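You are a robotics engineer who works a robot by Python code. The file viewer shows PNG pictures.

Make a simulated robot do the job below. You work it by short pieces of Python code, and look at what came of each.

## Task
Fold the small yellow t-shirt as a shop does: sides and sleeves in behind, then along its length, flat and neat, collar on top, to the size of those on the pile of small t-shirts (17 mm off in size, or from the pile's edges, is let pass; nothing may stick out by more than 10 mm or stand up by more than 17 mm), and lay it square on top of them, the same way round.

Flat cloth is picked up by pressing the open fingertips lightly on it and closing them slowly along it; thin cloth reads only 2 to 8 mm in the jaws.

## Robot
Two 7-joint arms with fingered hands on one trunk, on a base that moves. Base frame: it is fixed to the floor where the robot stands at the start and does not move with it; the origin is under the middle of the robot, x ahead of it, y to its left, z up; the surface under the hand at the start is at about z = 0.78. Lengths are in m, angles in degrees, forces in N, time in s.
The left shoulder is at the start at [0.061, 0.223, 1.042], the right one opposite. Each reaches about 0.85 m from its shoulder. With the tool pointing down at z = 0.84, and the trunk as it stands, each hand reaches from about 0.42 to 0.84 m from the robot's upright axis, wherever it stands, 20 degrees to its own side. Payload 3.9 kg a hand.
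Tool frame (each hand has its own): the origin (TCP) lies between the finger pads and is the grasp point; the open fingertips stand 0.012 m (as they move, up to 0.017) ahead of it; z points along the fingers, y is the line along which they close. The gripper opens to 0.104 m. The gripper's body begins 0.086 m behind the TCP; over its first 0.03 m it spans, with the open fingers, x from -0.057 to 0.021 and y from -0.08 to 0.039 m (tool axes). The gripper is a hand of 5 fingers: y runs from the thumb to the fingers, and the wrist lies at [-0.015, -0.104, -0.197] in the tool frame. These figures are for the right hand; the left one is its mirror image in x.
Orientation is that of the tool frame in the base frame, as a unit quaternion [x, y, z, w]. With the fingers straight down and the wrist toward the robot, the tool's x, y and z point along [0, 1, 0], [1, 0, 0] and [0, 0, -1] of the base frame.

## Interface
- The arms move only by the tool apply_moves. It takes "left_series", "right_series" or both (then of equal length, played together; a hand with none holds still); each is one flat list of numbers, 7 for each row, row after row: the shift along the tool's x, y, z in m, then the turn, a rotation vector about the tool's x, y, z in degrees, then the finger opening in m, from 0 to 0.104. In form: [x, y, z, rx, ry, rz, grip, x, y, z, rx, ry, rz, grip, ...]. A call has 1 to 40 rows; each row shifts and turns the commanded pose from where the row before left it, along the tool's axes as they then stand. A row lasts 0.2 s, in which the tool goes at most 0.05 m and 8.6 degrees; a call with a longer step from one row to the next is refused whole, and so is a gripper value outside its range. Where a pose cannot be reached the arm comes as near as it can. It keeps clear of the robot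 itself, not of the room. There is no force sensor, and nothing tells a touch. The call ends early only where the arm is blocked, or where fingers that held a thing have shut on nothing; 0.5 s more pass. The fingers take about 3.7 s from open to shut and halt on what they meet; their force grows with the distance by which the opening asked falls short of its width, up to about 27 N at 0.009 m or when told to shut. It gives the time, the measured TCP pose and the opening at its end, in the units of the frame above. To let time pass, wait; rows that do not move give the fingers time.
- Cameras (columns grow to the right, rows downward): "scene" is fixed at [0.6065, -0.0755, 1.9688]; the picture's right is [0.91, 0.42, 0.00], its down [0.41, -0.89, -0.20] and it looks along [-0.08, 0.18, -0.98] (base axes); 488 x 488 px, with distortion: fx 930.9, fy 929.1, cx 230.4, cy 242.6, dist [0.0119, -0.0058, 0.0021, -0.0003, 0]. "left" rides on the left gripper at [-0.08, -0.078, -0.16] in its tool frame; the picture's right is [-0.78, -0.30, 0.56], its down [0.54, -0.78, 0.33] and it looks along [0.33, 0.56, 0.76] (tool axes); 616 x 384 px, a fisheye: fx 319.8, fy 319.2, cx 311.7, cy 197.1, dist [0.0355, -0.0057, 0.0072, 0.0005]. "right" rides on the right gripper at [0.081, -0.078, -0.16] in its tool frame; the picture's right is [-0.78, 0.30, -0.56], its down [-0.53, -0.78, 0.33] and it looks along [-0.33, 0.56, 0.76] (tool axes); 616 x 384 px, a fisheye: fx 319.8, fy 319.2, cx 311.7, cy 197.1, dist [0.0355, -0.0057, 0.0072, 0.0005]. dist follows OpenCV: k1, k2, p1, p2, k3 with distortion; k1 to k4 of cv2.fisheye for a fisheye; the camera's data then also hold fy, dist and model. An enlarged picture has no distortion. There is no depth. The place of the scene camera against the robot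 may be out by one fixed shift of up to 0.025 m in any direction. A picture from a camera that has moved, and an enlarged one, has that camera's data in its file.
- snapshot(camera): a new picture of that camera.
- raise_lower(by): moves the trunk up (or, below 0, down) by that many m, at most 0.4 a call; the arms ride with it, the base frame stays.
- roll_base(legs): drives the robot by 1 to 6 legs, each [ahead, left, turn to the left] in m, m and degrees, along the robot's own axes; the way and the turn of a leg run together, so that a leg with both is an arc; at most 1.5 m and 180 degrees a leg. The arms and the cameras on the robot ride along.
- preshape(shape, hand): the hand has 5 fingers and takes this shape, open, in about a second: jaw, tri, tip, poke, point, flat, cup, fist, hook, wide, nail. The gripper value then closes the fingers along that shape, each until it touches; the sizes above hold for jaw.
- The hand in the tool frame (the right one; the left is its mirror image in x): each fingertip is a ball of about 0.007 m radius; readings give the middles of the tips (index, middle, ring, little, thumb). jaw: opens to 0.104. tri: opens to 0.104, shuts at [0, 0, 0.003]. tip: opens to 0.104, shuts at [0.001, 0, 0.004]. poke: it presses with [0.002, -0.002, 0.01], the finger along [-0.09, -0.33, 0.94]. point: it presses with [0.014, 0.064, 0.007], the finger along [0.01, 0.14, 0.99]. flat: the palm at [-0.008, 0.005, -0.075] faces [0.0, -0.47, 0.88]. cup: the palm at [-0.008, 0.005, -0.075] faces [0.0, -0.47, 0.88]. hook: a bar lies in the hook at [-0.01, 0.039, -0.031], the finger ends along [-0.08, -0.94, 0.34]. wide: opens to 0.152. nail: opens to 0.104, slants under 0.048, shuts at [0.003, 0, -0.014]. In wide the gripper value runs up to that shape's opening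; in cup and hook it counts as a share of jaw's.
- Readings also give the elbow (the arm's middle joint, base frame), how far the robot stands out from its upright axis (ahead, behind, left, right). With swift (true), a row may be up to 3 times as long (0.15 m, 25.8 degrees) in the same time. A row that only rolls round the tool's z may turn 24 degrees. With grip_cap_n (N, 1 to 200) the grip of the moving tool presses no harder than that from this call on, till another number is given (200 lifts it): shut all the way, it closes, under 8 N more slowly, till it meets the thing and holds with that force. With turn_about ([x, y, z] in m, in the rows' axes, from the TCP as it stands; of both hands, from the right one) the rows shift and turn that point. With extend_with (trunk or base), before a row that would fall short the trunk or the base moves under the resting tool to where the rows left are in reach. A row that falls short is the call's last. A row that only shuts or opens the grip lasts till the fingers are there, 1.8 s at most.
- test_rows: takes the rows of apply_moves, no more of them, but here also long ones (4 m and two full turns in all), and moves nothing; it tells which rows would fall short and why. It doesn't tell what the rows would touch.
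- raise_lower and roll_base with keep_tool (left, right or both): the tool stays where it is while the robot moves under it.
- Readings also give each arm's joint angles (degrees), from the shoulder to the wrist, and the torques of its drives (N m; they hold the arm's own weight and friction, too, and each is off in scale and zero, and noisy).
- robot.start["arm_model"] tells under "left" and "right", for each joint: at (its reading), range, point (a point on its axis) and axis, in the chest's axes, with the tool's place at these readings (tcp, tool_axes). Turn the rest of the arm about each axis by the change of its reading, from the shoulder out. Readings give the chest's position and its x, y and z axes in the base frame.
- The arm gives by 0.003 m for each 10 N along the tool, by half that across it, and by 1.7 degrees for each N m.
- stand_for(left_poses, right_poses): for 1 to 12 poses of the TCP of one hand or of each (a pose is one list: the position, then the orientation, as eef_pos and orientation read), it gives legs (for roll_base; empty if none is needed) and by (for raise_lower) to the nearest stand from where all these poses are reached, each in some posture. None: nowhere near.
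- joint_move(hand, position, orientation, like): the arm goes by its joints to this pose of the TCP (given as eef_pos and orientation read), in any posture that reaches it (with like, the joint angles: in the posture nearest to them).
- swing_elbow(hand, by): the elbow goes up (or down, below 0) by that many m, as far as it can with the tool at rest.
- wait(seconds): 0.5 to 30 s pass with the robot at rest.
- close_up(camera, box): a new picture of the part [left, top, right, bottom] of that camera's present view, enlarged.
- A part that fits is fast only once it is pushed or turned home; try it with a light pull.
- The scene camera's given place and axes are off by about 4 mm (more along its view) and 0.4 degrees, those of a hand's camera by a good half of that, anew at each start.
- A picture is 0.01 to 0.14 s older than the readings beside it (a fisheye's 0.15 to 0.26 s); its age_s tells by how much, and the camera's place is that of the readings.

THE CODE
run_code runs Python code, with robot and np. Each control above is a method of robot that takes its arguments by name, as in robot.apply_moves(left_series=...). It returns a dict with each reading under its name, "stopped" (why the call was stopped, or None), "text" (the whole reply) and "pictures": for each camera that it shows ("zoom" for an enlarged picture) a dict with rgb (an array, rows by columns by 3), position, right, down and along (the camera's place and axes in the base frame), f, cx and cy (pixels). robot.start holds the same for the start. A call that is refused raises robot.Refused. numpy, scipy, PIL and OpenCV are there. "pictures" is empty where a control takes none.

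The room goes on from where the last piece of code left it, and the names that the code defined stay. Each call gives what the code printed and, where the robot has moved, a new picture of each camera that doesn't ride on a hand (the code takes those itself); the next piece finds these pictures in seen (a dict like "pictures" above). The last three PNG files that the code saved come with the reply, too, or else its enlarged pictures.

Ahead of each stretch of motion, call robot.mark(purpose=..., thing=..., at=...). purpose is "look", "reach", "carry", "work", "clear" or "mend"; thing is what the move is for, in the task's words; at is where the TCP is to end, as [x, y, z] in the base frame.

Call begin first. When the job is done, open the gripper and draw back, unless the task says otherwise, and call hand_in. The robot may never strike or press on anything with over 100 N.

Request:
begin()

```text
The code runs in /workdir/runs/start0.
t: 0.0
left_eef_pos: [0.4504, 0.1822, 1.0977]
left_orientation: [0.707, 0.707, -0.001, 0.0]
left_finger_gap: 0.1036
left_shape: jaw
left_fingertips: [[-0.0063, 0.0574, 0.0034], [0.0119, 0.0588, 0.0047], [0.0285, 0.0596, -0.0003], [0.0432, 0.0575, -0.0196], [0.0004, -0.0585, 0.0019]]
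left_joint angles: [135.5, 49.1, -81.5, 113.1, 91.8, -97.0, 64.0]
left_joint torques: [16.51, -4.1, 6.28, -3.98, -0.79, 0.47, 0.0]
left_elbow: [0.247, 0.458, 1.176]
right_eef_pos: [0.5907, -0.1428, 1.0505]
right_orientation: [0.707, 0.707, 0.0, -0.001]
right_finger_gap: 0.1036
right_shape: jaw
right_fingertips: [[0.0059, 0.0579, 0.003], [-0.0108, 0.0584, 0.0043], [-0.0284, 0.059, -0.0001], [-0.0423, 0.0572, -0.0188], [0.0004, -0.0593, 0.0016]]
right_joint angles: [107.8, 31.0, -62.2, 89.7, -115.4, 100.3, -129.8]
right_joint torques: [15.08, -1.96, 7.37, 0.86, -0.44, -0.56, 0.04]
right_elbow: [0.347, -0.377, 1.089]
trunk travel left (down, up): [-0.167, 0.224]
robot x, y, heading: [-0.0018, 0.0022, 0.1]
stands out: [0.67, 0.43, 0.53, 0.46]
chest position: [0.024, 0.0004, 1.0484]
chest axes: [[0.9836, -0.0001, -0.1805], [0.0, 1.0, -0.0004], [0.1805, 0.0004, 0.9836]]
at 0 s; pictures: scene
```

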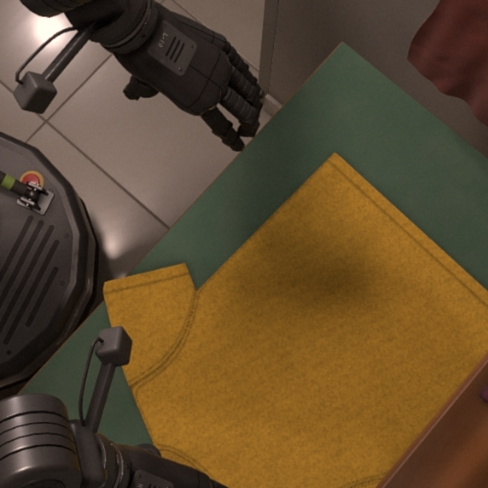

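```python
from PIL import Image
import json
print({k:v for k,v in robot.start.items() if k not in('pictures','text')})
P={}
for c in ['scene','left','right']:
    r=robot.snapshot(camera=c)
    p=r['pictures'][c]; P[c]=p
    print(c,{k:v for k,v in p.items() if k!='rgb'})
    im=Image.fromarray(p['rgb']); im=im.resize((im.width*2,im.height*2),Image.LANCZOS); im.save(c+'.png')
```

```text
{'stopped': None, 't': 0.0, 'left_eef_pos': [0.4504, 0.1822, 1.0977], 'left_orientation': [0.707, 0.707, -0.001, 0.0], 'left_finger_gap': 0.1036, 'left_shape': 'jaw', 'left_fingertips': [[-0.0063, 0.0574, 0.0034], [0.0119, 0.0588, 0.0047], [0.0285, 0.0596, -0.0003], [0.0432, 0.0575, -0.0196], [0.0004, -0.0585, 0.0019]], 'left_joint angles': [135.5, 49.1, -81.5, 113.1, 91.8, -97.0, 64.0], 'left_joint torques': [16.51, -4.1, 6.28, -3.98, -0.79, 0.47, 0.0], 'left_elbow': [0.247, 0.458, 1.176], 'right_eef_pos': [0.5907, -0.1428, 1.0505], 'right_orientation': [0.707, 0.707, 0.0, -0.001], 'right_finger_gap': 0.1036, 'right_shape': 'jaw', 'right_fingertips': [[0.0059, 0.0579, 0.003], [-0.0108, 0.0584, 0.0043], [-0.0284, 0.059, -0.0001], [-0.0423, 0.0572, -0.0188], [0.0004, -0.0593, 0.0016]], 'right_joint angles': [107.8, 31.0, -62.2, 89.7, -115.4, 100.3, -129.8], 'right_joint torques': [15.08, -1.96, 7.37, 0.86, -0.44, -0.56, 0.04], 'right_elbow': [0.347, -0.377, 1.089], 'trunk travel left (down, up)': [-0.167, 0.224], 'robot x, y, heading': [-0.0018, 0.0022, 0.1], 'stands out': [0.67, 0.43, 0.53, 0.46], 'chest position': [0.024, 0.0004, 1.0484], 'chest axes': [[0.9836, -0.0001, -0.1805], [0.0, 1.0, -0.0004], [0.1805, 0.0004, 0.9836]], 'arm_model': {'left': {'at': [135.45, 49.14, -81.46, 113.09, 91.76, -96.99, 64.0], 'range': [[-66.0, 170.0], [-23.0, 147.0], [-147.0, 147.0], [2.0, 144.0], [-164.0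, 164.0], [-115.0, 115.0], [-172.0, 172.0]], 'point': [[0.0376, 0.1531, 0.0004], [0.0376, 0.2227, 0.0004], [0.0826, 0.297, 0.0464], [0.1959, 0.4574, 0.1663], [0.2274, 0.38, 0.219], [0.2695, 0.1966, 0.3019], [0.31, 0.1965, 0.2647]], 'axis': [[0.0001, -1.0, -0.0004], [-0.7142, -0.0003, 0.6999], [-0.4579, -0.7562, -0.4675], [0.7849, -0.0968, -0.612], [-0.2045, 0.8919, -0.4034], [-0.6088, -0.4386, -0.661], [-0.7359, 0.001, 0.6771]], 'slides': [False, False, False, False, False, False, False], 'tcp': [0.4078, 0.1813, 0.1268], 'tool_axes': [[0.0006, 1.0, -0.0008], [0.9836, -0.0004, 0.1803], [0.1803, -0.0009, -0.9836]]}, 'right': {'at': [107.82, 30.98, -62.21, 89.67, -115.44, 100.27, -129.77], 'range': [[-66.0, 170.0], [-23.0, 147.0], [-147.0, 147.0], [2.0, 144.0], [-164.0, 164.0], [-115.0, 115.0], [-172.0, 172.0]], 'point': [[0.0376, -0.1539, 0.0003], [0.0376, -0.2234, 0.0002], [0.1178, -0.274, 0.0262], [0.3106, -0.3769, 0.0984], [0.3554, -0.3142, 0.1603], [0.4159, -0.1589, 0.2807], [0.4564, -0.1588, 0.2435]], 'axis': [[0.0001, -1.0, -0.0004], [0.3081, 0.0004, -0.9513], [0.8157, -0.5148, 0.264], [-0.5009, -0.4, 0.7675], [0.2942, 0.7553, 0.5856], [-0.5198, 0.6406, -0.5651], [0.7367, 0.0013, -0.6762]], 'slides': [False, False, False, False, False, False, False], 'tcp': [0.5543, -0.1436, 0.1057], 'tool_axes': [[-0.0001, 1.0, 0.0017], [0.9834, -0.0002, 0.1814], [0.1814, 0.0017, -0.9834]]}}}
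scene {'position': array([ 0.6065, -0.0755,  1.9688]), 'right': array([0.908, 0.419, 0.   ]), 'down': array([ 0.4105, -0.8896, -0.2003]), 'along': array([-0.084 ,  0.1819, -0.9797]), 'f': 930.9, 'cx': 230.4, 'cy': 242.6, 'fy': 929.1, 'dist': array([ 0.0119, -0.0058,  0.0021, -0.0003,  0.    ]), 'model': 'radial', 'age_s': 0.014}
left {'position': array([0.3731, 0.103 , 1.2575]), 'right': array([-0.2979, -0.7777, -0.5535]), 'down': array([-0.7774,  0.5342, -0.3322]), 'along': array([ 0.554 ,  0.3313, -0.7637]), 'f': 319.8, 'cx': 311.7, 'cy': 197.1, 'fy': 319.2, 'dist': array([ 0.0355, -0.0057,  0.0072,  0.0005]), 'model': 'fisheye', 'age_s': 0.212}
right {'position': array([ 0.512 , -0.0627,  1.2095]), 'right': array([ 0.2964, -0.7758,  0.5571]), 'down': array([-0.7775, -0.5347, -0.3309]), 'along': array([ 0.5546, -0.335 , -0.7617]), 'f': 319.8, 'cx': 311.7, 'cy': 197.1, 'fy': 319.2, 'dist': array([ 0.0355, -0.0057,  0.0072,  0.0005]), 'model': 'fisheye', 'age_s': 0.222}
at 0 s; pictures: scene.png, left.png, right.png
```

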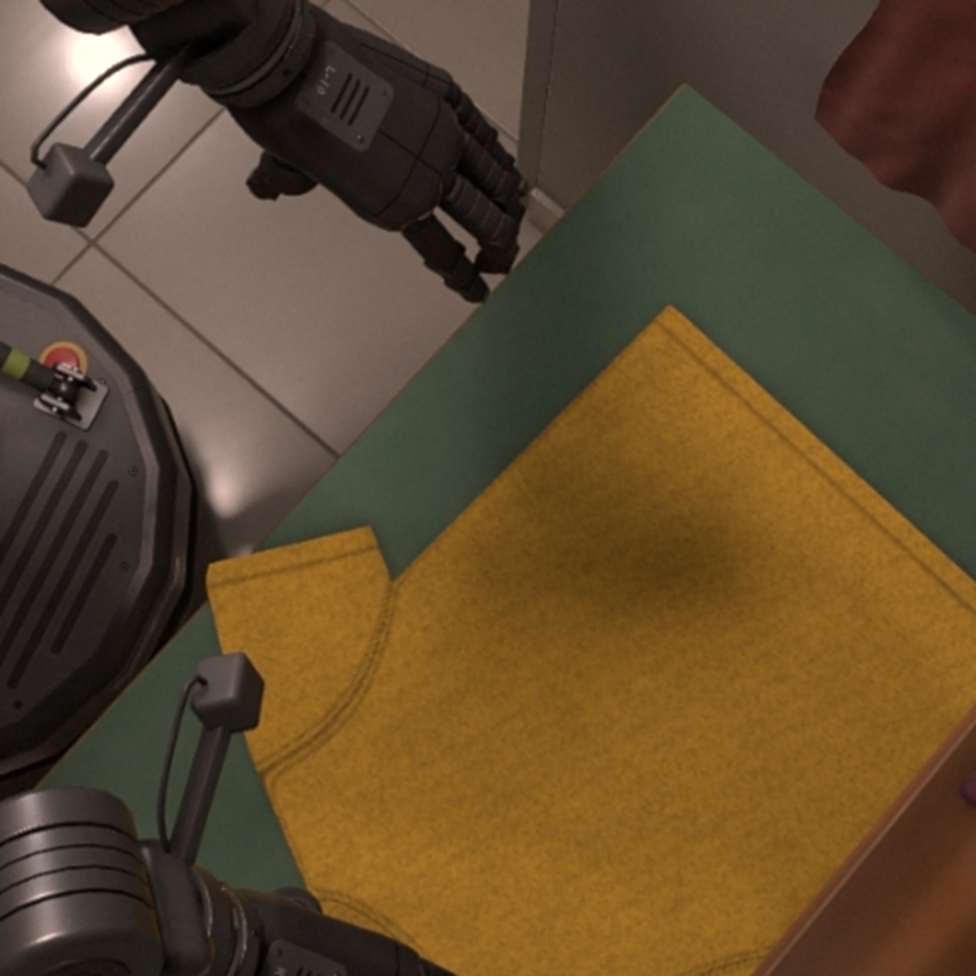

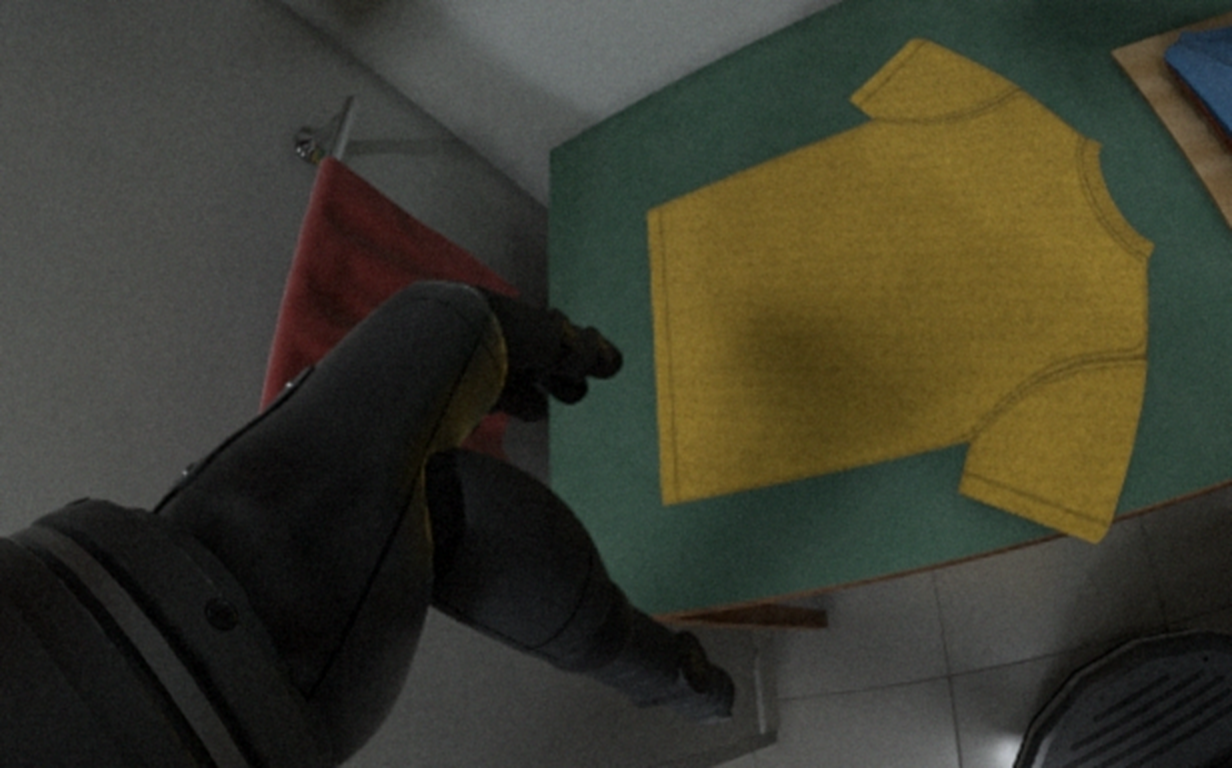

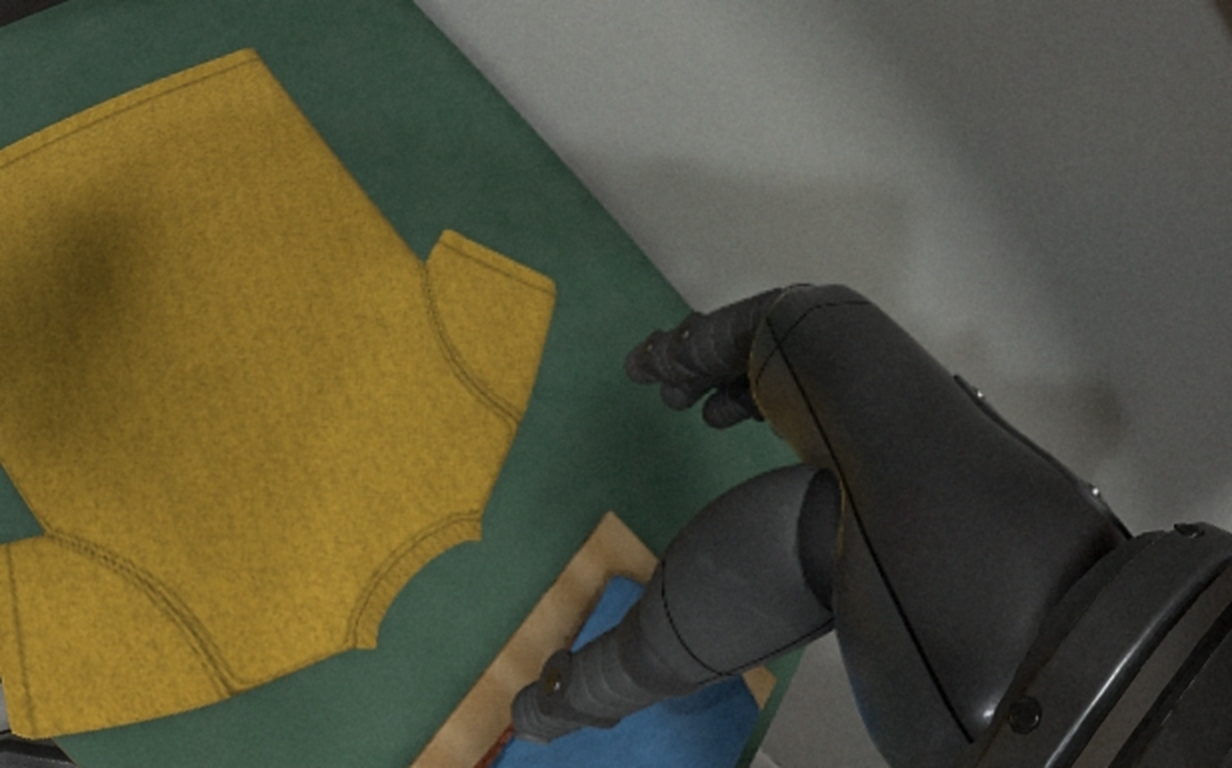

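```python
import cv2
from scipy.spatial.transform import Rotation as Rot
def proj(p,X):
    X=np.asarray(X,float); d=X-np.array(p['position'])
    x=d@np.array(p['right']); y=d@np.array(p['down']); z=d@np.array(p['along'])
    fy=p.get('fy',p['f']); D=p.get('dist',None); m=p.get('model',None)
    if m=='fisheye':
        r=np.hypot(x,y); th=np.arctan2(r,z)
        td=th*(1+D[0]*th**2+D[1]*th**4+D[2]*th**6+D[3]*th**8)
        s=td/np.maximum(r,1e-9); u=x*s; v=y*s
        bad=th>1.5
    else:
        u=x/z; v=y/z; bad=z<=0
        if D is not None and m=='radial':
            r2=u*u+v*v; k=1+D[0]*r2+D[1]*r2**2+D[4]*r2**3
            u,v=u*k+2*D[2]*u*v+D[3]*(r2+2*u*u), v*k+D[2]*(r2+2*v*v)+2*D[3]*u*v
    U=p['f']*u+p['cx']; V=fy*v+p['cy']
    U=np.where(bad,-1e4,U);V=np.where(bad,-1e4,V)
    return np.stack([U,V],-1)
def ray(p,uv):
    fy=p.get('fy',p['f']); K=np.array([[p['f'],0,p['cx']],[0,fy,p['cy']],[0,0,1.]])
    m=p.get('model',None); uv=np.array(uv,float).reshape(-1,1,2)
    if m=='fisheye':
        a=(uv[:,0,0]-p['cx'])/p['f']; b=(uv[:,0,1]-p['cy'])/fy
        td=np.hypot(a,b); th=td.copy(); D=p['dist']
        for i in range(30): th=td/(1+D[0]*th**2+D[1]*th**4+D[2]*th**6+D[3]*th**8)
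        s=np.sin(th)/np.maximum(td,1e-9); c=np.stack([a*s,b*s,np.cos(th)],-1)
    else:
        n=cv2.undistortPoints(uv,K,np.array(p['dist']) if m=='radial' else None)[:,0]
        c=np.c_[n,np.ones(len(n))]
    d=c@np.array([p['right'],p['down'],p['along']])
    return d/np.linalg.norm(d,axis=1)[:,None]
def hit(p,uv,z=0.78):
    d=ray(p,uv); o=np.array(p['position']); t=(z-o[2])/d[:,2]
    return o+d*t[:,None]
def ortho(p,z=0.78,xr=(0.1,1.2),yr=(-0.7,0.6),res=0.001,gain=1.0,grid=0.1):
    # picture: up = +x, left = +y
    xs=np.arange(xr[1],xr[0],-res); ys=np.arange(yr[1],yr[0],-res)
    X,Y=np.meshgrid(xs,ys,indexing='ij'); Q=np.stack([X,Y,np.full_like(X,z)],-1)
    uv=proj(p,Q).astype(np.float32)
    im=cv2.remap(p['rgb'],uv[...,0],uv[...,1],cv2.INTER_CUBIC)
    im=np.clip(im.astype(float)*gain,0,255).astype(np.uint8)
    if grid:
        for g in np.arange(np.ceil(xr[0]/grid)*grid,xr[1],grid):
            r=int(round((xr[1]-g)/res)); 
            if r<im.shape[0]: im[r,::4]=255; cv2.putText(im,'%.2f'%g,(2,r-2),0,0.45,(255,255,255),1)
        for g in np.arange(np.ceil(yr[0]/grid)*grid,yr[1],grid):
            c=int(round((yr[1]-g)/res)); 
            if c<im.shape[1]: im[::4,c]=255; cv2.putText(im,'%.2f'%g,(c+2,12),0,0.45,(255,255,255),1)
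    return im
for c in P: Image.fromarray(ortho(P[c],gain=1.4)).save('o_'+c+'.png')
```

```text
at 0 s; pictures: o_scene.png, o_left.png, o_right.png
```

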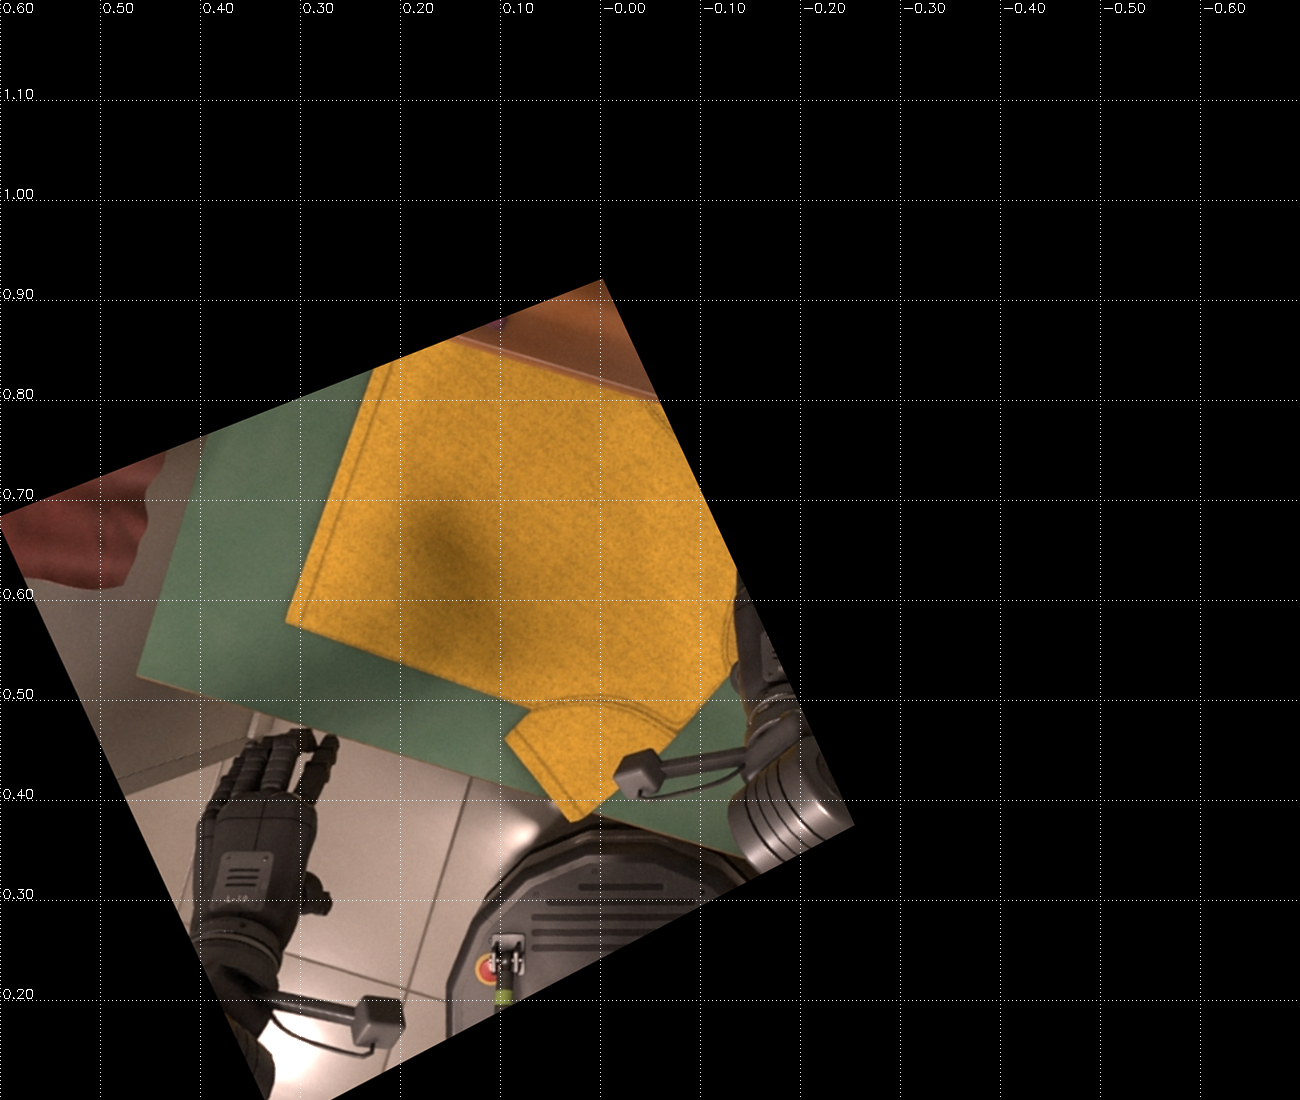

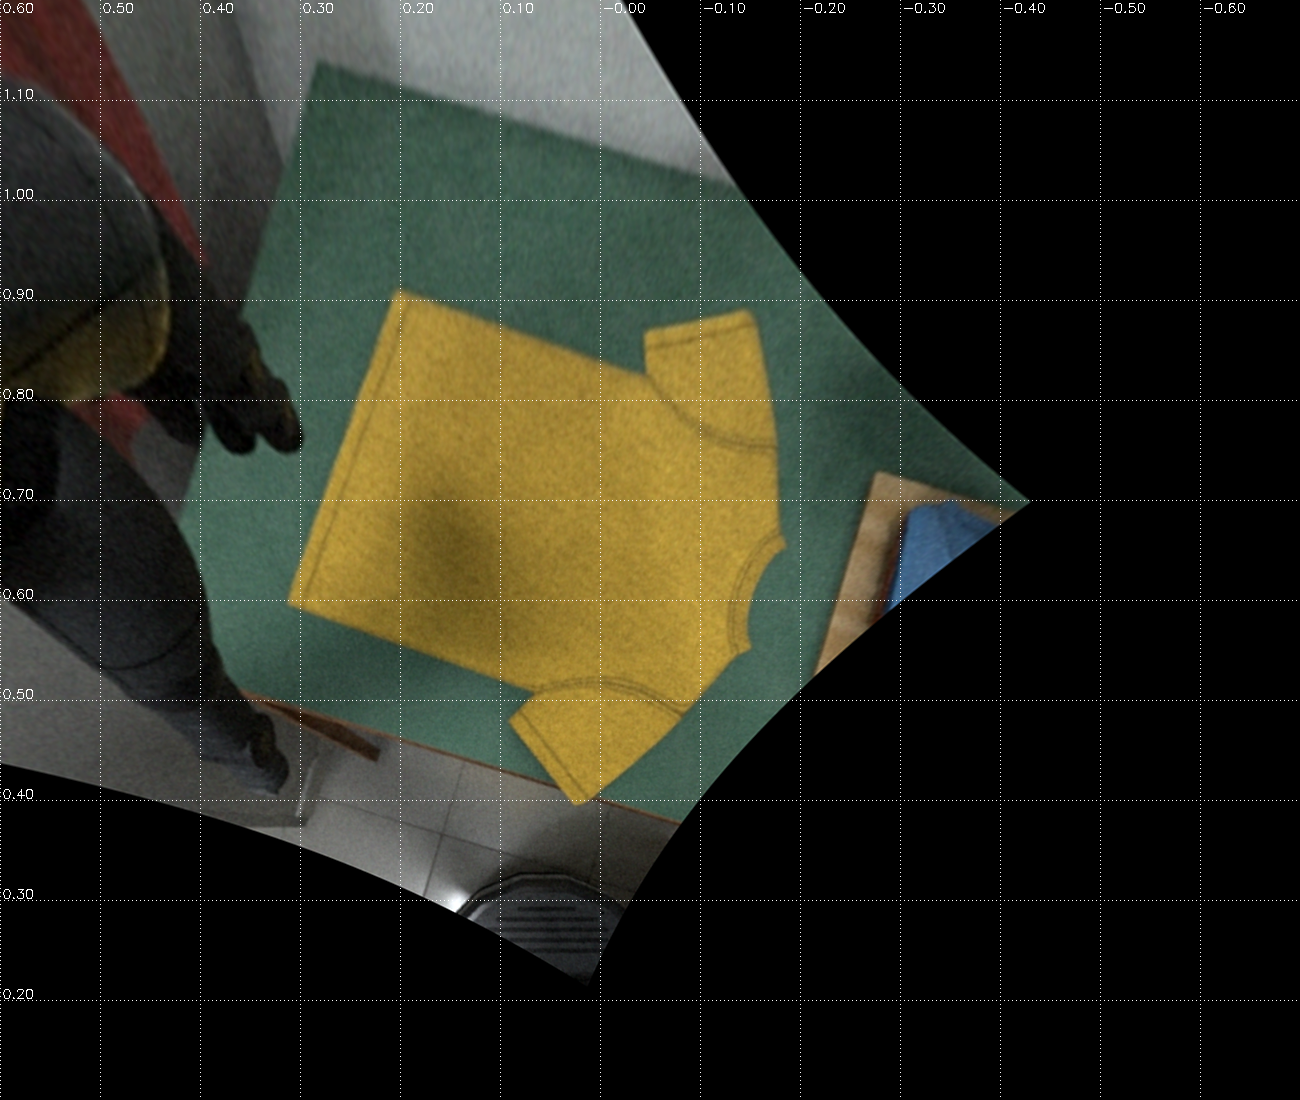

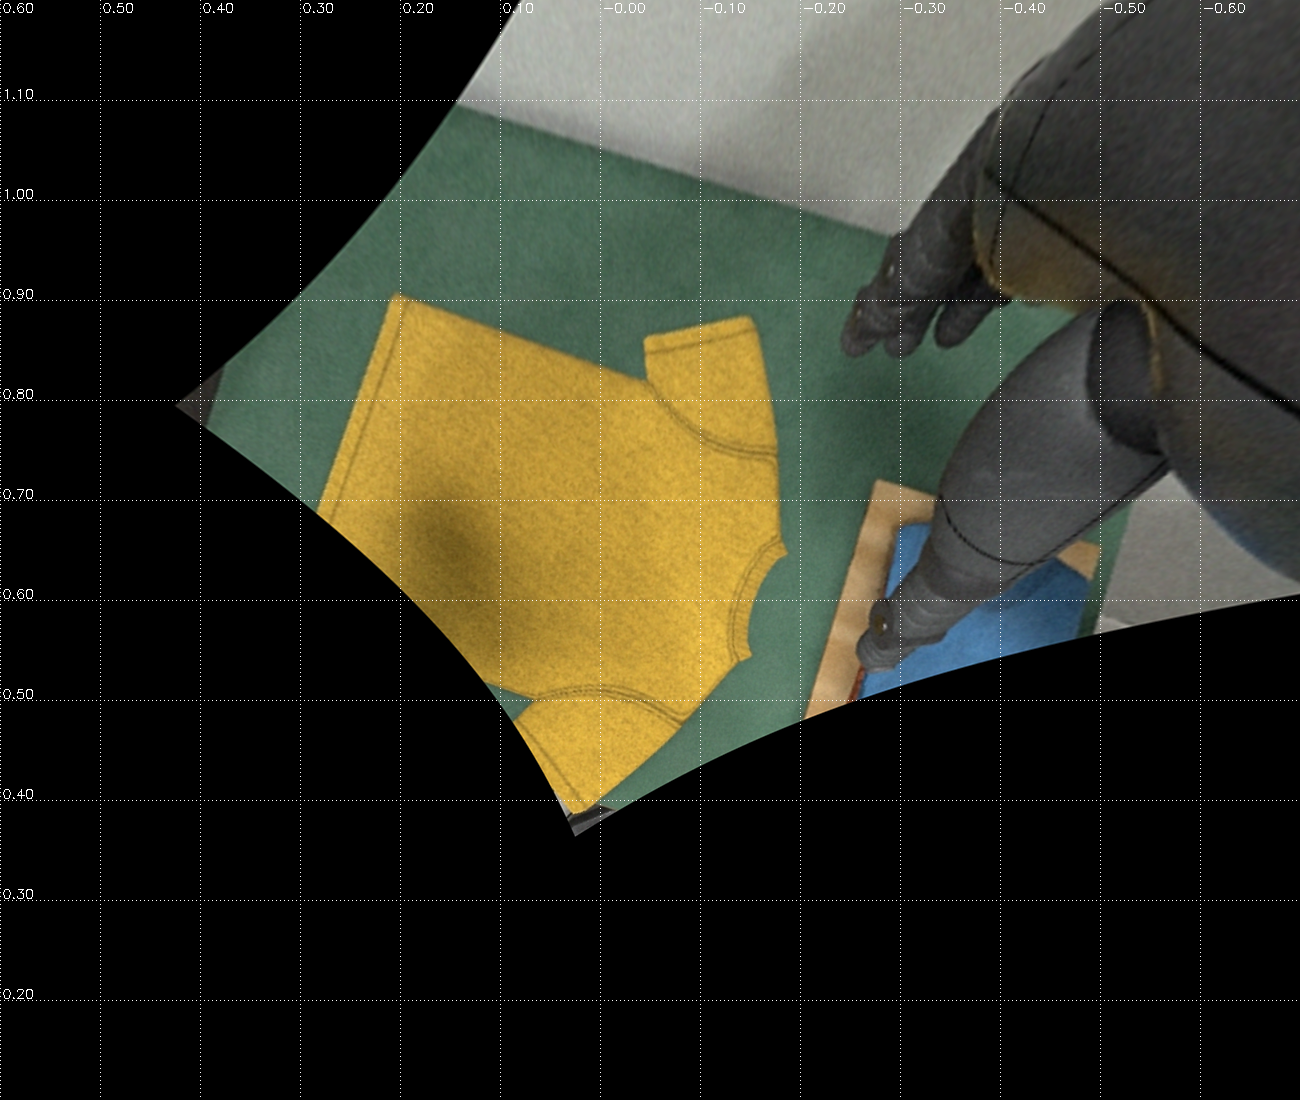

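```python
def zoom(cam,box,name,gain=1.0):
    r=robot.close_up(camera=cam,box=box); p=r['pictures']['zoom']
    Image.fromarray(np.clip(p['rgb']*float(gain),0,255).astype(np.uint8)).save(name+'.png'); 
    print(name,p['rgb'].shape,{k:v for k,v in p.items() if k!='rgb'})
    return p
z1=zoom('right',[150,230,280,340],'z1',1.4)
z2=zoom('right',[200,240,410,384],'z2',1.4)
z3=zoom('left',[516,0,616,140],'z3',1.6)
```

```text
z1 (616, 616, 3) {'position': array([ 0.512 , -0.0627,  1.2095]), 'right': array([ 0.2964, -0.7758,  0.5571]), 'down': array([-0.7775, -0.5347, -0.3309]), 'along': array([ 0.5546, -0.335 , -0.7617]), 'f': 1263.8, 'cx': 741.7, 'cy': -86.3, 'age_s': 0.222}
z2 (616, 616, 3) {'position': array([ 0.512 , -0.0627,  1.2095]), 'right': array([ 0.2964, -0.7758,  0.5571]), 'down': array([-0.7775, -0.5347, -0.3309]), 'along': array([ 0.5546, -0.335 , -0.7617]), 'f': 808.7, 'cx': 328.9, 'cy': -22.6, 'age_s': 0.222}
z3 (616, 616, 3) {'position': array([0.3731, 0.103 , 1.2575]), 'right': array([-0.2979, -0.7777, -0.5535]), 'down': array([-0.7774,  0.5342, -0.3322]), 'along': array([ 0.554 ,  0.3313, -0.7637]), 'f': 727.2, 'cx': -536.5, 'cy': 756.7, 'age_s': 0.212}
at 0 s; pictures: z1.png, z2.png, z3.png
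```

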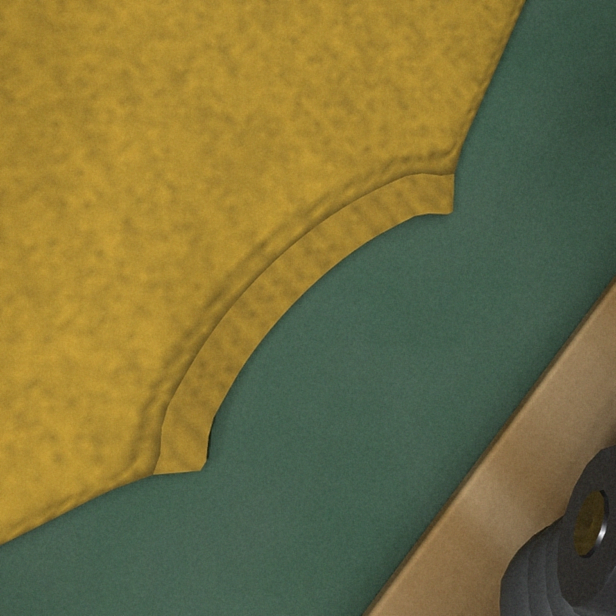

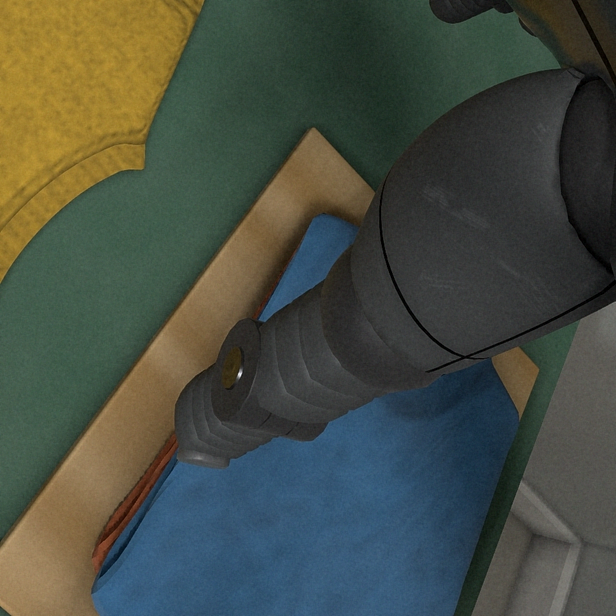

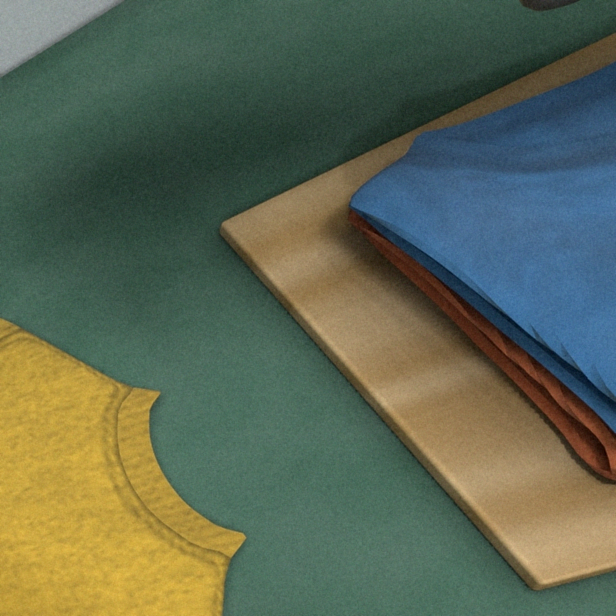

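```python
z4=zoom('left',[540,0,616,200],'z4',1.6)
z5=zoom('right',[200,300,400,384],'z5',1.5)
z6=zoom('right',[466,0,616,150],'z6',1.6)
```

```text
z4 (616, 616, 3) {'position': array([0.3731, 0.103 , 1.2575]), 'right': array([-0.2979, -0.7777, -0.5535]), 'down': array([-0.7774,  0.5342, -0.3322]), 'along': array([ 0.554 ,  0.3313, -0.7637]), 'f': 592.0, 'cx': -411.6, 'cy': 608.4, 'age_s': 0.212}
z5 (616, 616, 3) {'position': array([ 0.512 , -0.0627,  1.2095]), 'right': array([ 0.2964, -0.7758,  0.5571]), 'down': array([-0.7775, -0.5347, -0.3309]), 'along': array([ 0.5546, -0.335 , -0.7617]), 'f': 851.6, 'cx': 346.4, 'cy': -124.4, 'age_s': 0.222}
z6 (616, 616, 3) {'position': array([ 0.512 , -0.0627,  1.2095]), 'right': array([ 0.2964, -0.7758,  0.5571]), 'down': array([-0.7775, -0.5347, -0.3309]), 'along': array([ 0.5546, -0.335 , -0.7617]), 'f': 580.1, 'cx': -303.4, 'cy': 652.3, 'age_s': 0.222}
at 0 s; pictures: z4.png, z5.png, z6.png
```

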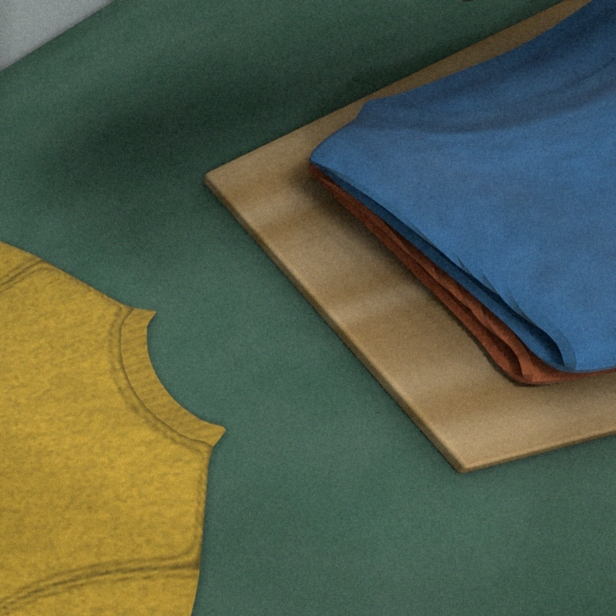

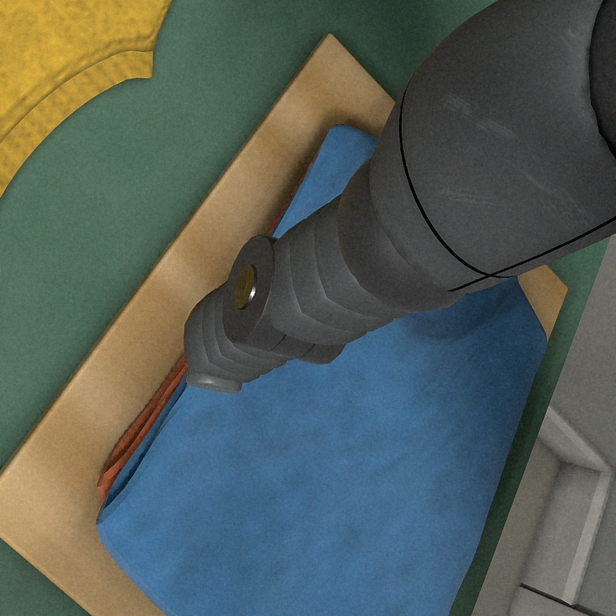

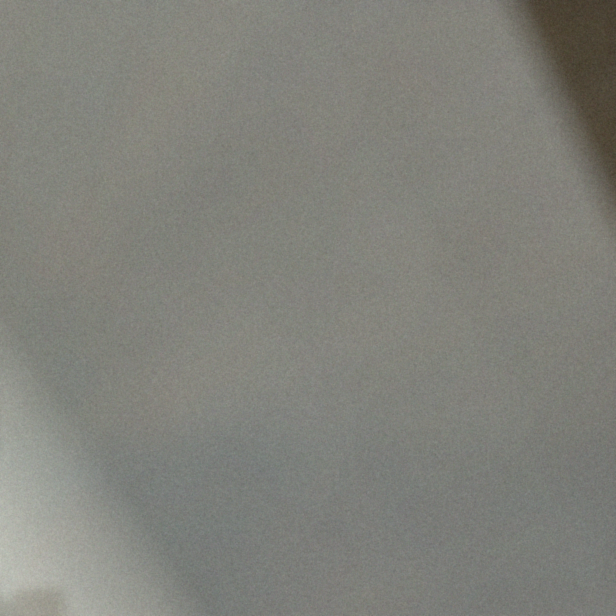

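```python
def tri(*obs):
    A=np.zeros((3,3));b=np.zeros(3);L=[]
    for p,uv in obs:
        d=ray(p,uv)[0];o=np.array(p['position']);M=np.eye(3)-np.outer(d,d);A+=M;b+=M@o;L.append((M,o))
    X=np.linalg.solve(A,b)
    return X.round(4),[round(float(np.linalg.norm(M@(X-o))),4) for M,o in L]
print('board',tri((z4,(205,178)),(z5,(329,33))))
print('blue FL',tri((z4,(311,158)),(z5,(333,126))))
print('blue NL',tri((z4,(575,368)),(z5,(98,522))))
print('collar',tri((z4,(156,312)),(z5,(152,78))))
print('collar2',tri((z3,(246,537)),(z1,(205,469))), tri((z3,(160,392)),(z1,(453,213))))
L,Rr=P['left'],P['right']
for n,a,b in [('hemfar',(647,212),(251,47)),('slv far low',(850,99),(446,229)),('slv far tip',(918,38),(555,285)),('pit near',(970,442),(46,534))]:
    print(n,tri((L,np.array(a)/2-.25),(Rr,np.array(b)/2-.25)))
Image.fromarray(np.hstack([ortho(z,z=0.815,xr=(0.35,0.8),yr=(-0.55,-0.15),res=0.0006,gain=1.6,grid=0.05) for z in (z4,z5)])).save('a.png')
```

```text
board (array([ 0.7233, -0.2766,  0.7788]), [0.0029, 0.0029])
blue FL (array([ 0.657 , -0.2739,  0.8236]), [0.003, 0.003])
blue NL (array([ 0.4746, -0.2269,  0.8284]), [0.0032, 0.0032])
collar (array([ 0.6481, -0.1867,  0.7815]), [0.0032, 0.0032])
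collar2 (array([ 0.5467, -0.1498,  0.7848]), [0.0032, 0.0032]) (array([ 0.6481, -0.1862,  0.7825]), [0.0032, 0.0032])
hemfar (array([0.9026, 0.203 , 0.7854]), [0.0004, 0.0004])
slv far low (array([ 0.8597, -0.0438,  0.785 ]), [0.0016, 0.0016])
slv far tip (array([ 0.8809, -0.1499,  0.7827]), [0.0017, 0.0017])
pit near (array([0.5024, 0.0647, 0.7885]), [0.0025, 0.0025])
at 0 s; pictures: a.png
```

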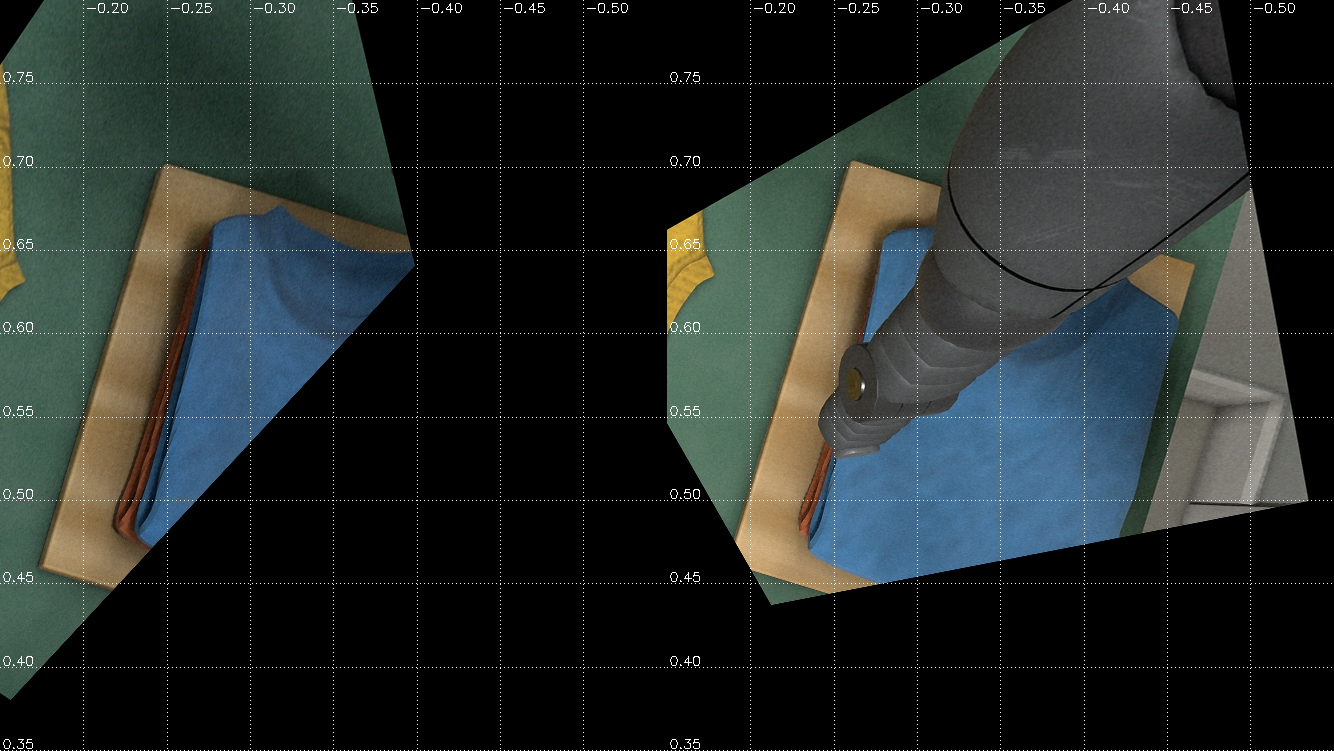

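```python
def orthoF(p,O,ang,z,ur,vr,res=0.0005,gain=1.3,grid=0.05):
    # frame: a = heading ang (picture up), b = to its left (picture left)
    ea=np.array([np.cos(np.radians(ang)),np.sin(np.radians(ang))]); eb=np.array([-ea[1],ea[0]])
    As=np.arange(ur[1],ur[0],-res); Bs=np.arange(vr[1],vr[0],-res)
    A,B=np.meshgrid(As,Bs,indexing='ij')
    Q=np.stack([O[0]+A*ea[0]+B*eb[0],O[1]+A*ea[1]+B*eb[1],np.full_like(A,z)],-1)
    uv=proj(p,Q).astype(np.float32)
    im=cv2.remap(p['rgb'],uv[...,0],uv[...,1],cv2.INTER_CUBIC)
    im=np.clip(im.astype(float)*gain,0,255).astype(np.uint8)
    if grid:
        for g in np.arange(np.ceil(ur[0]/grid)*grid,ur[1],grid):
            r=int(round((ur[1]-g)/res))
            if r<im.shape[0]: im[r,::5]=255; cv2.putText(im,'%.2f'%g,(2,r-2),0,0.45,(255,255,255),1)
        for g in np.arange(np.ceil(vr[0]/grid)*grid,vr[1],grid):
            c=int(round((vr[1]-g)/res))
            if c<im.shape[1]: im[::5,c]=255; cv2.putText(im,'%.2f'%g,(c+2,12),0,0.45,(255,255,255),1)
    return im
O=np.array([0.750,0.256]); ANG=-19.5
for c in ('left','right'):
    Image.fromarray(orthoF(P[c],O,ANG,0.784,(-0.3,0.3),(-0.5,0.05))).save('s_'+c+'.png')
```

```text
at 0 s; pictures: s_left.png, s_right.png
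```

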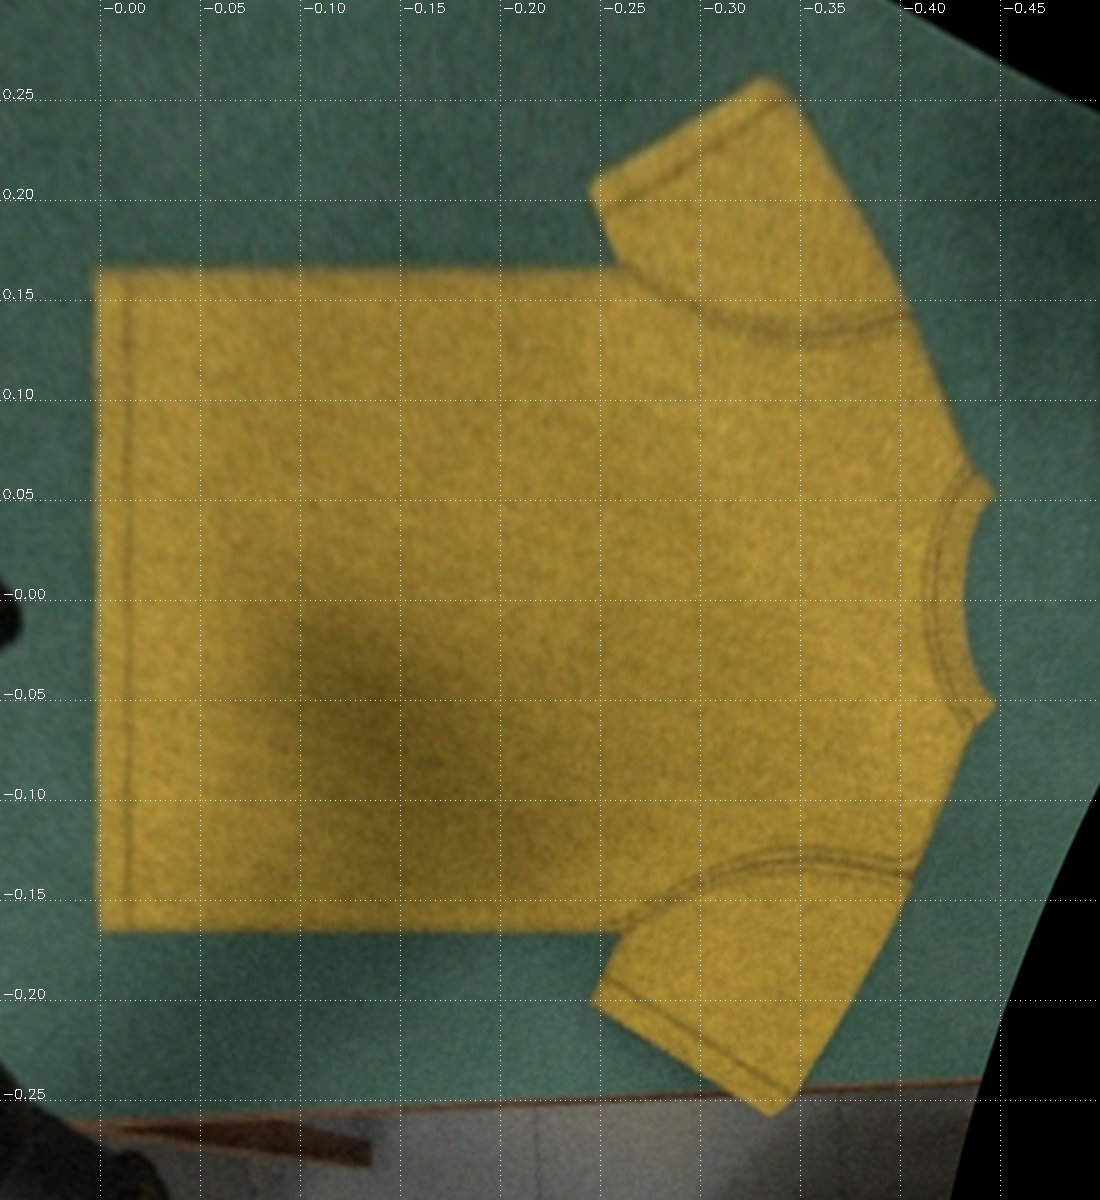

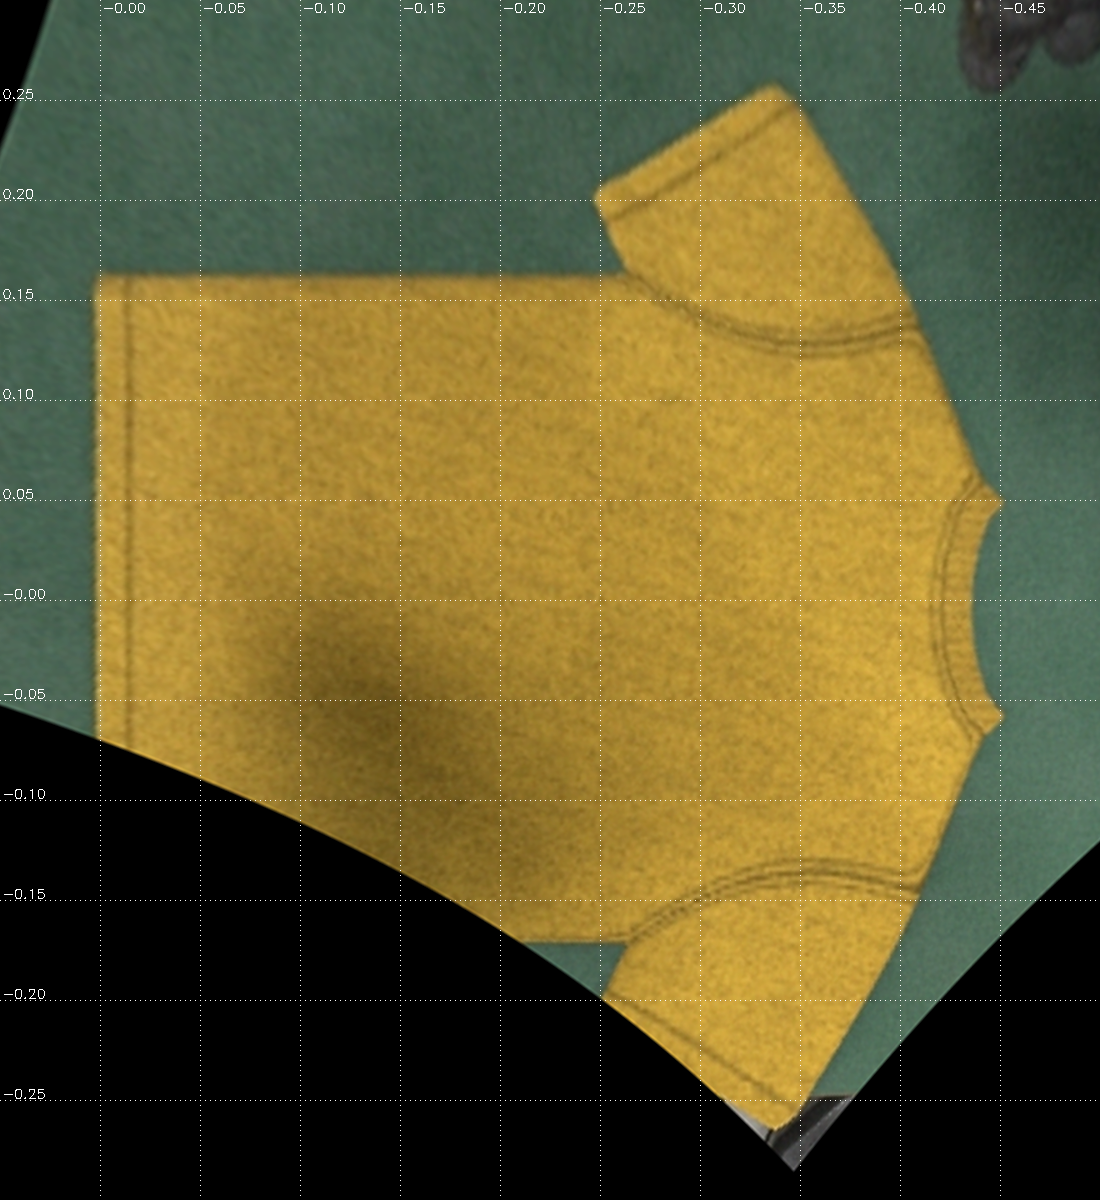

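```python
R0=np.array([[0,1,0],[1,0,0],[0,0,-1.]]).T
def Rw(yaw,tilt=0,roll=0):
    return Rot.from_euler('z',yaw,degrees=True).as_matrix()@Rot.from_euler('y',-tilt,degrees=True).as_matrix()@Rot.from_euler('x',roll,degrees=True).as_matrix()@R0
ea=np.array([np.cos(np.radians(ANG)),np.sin(np.radians(ANG)),0]); eb=np.array([-ea[1],ea[0],0]); ez=np.array([0,0,1.])
O3=np.array([O[0],O[1],0])-0.002*ea
def S(a,b,z): return O3+a*ea+b*eb+z*ez
def toS(X): X=np.asarray(X)-O3; return np.stack([X@ea,X@eb,X@ez],-1)
def pose(p,R): return [float(v) for v in p]+[float(v) for v in Rot.from_matrix(R).as_quat()]
def show(r):
    for k,v in r.items():
        if k not in('pictures','text'): print(' ',k,v)
zg=0.795
nearL=[pose(S(-0.15,-0.035,zg),Rw(ANG)),pose(S(-0.03,-0.035,zg),Rw(ANG))]
nearR=[pose(S(-0.22,-0.325,zg),Rw(ANG)),pose(S(0.05,-0.325,zg),Rw(ANG))]
farL=[pose(S(0.15,-0.035,zg),Rw(ANG)),pose(S(0.03,-0.035,zg),Rw(ANG))]
farR=[pose(S(0.235,-0.325,zg),Rw(ANG)),pose(S(-0.05,-0.325,zg),Rw(ANG))]
for n,l,r_ in [('near',nearL,nearR),('far',farL,farR),('both',nearL+farL,nearR+farR)]:
    print(n, robot.stand_for(left_poses=l,right_poses=r_)['text'])
print(toS([0,0,0]))
```

```text
near legs: [[0.075, 0.0, 0.0]]
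by: 0.0
far legs: [[0.225, 0.0, 0.0]]
by: 0.0
both legs: [[0.15, 0.0, 0.0]]
by: 0.0
[-0.61952656 -0.49167137  0.        ]
at 0 s; pictures: scene
```

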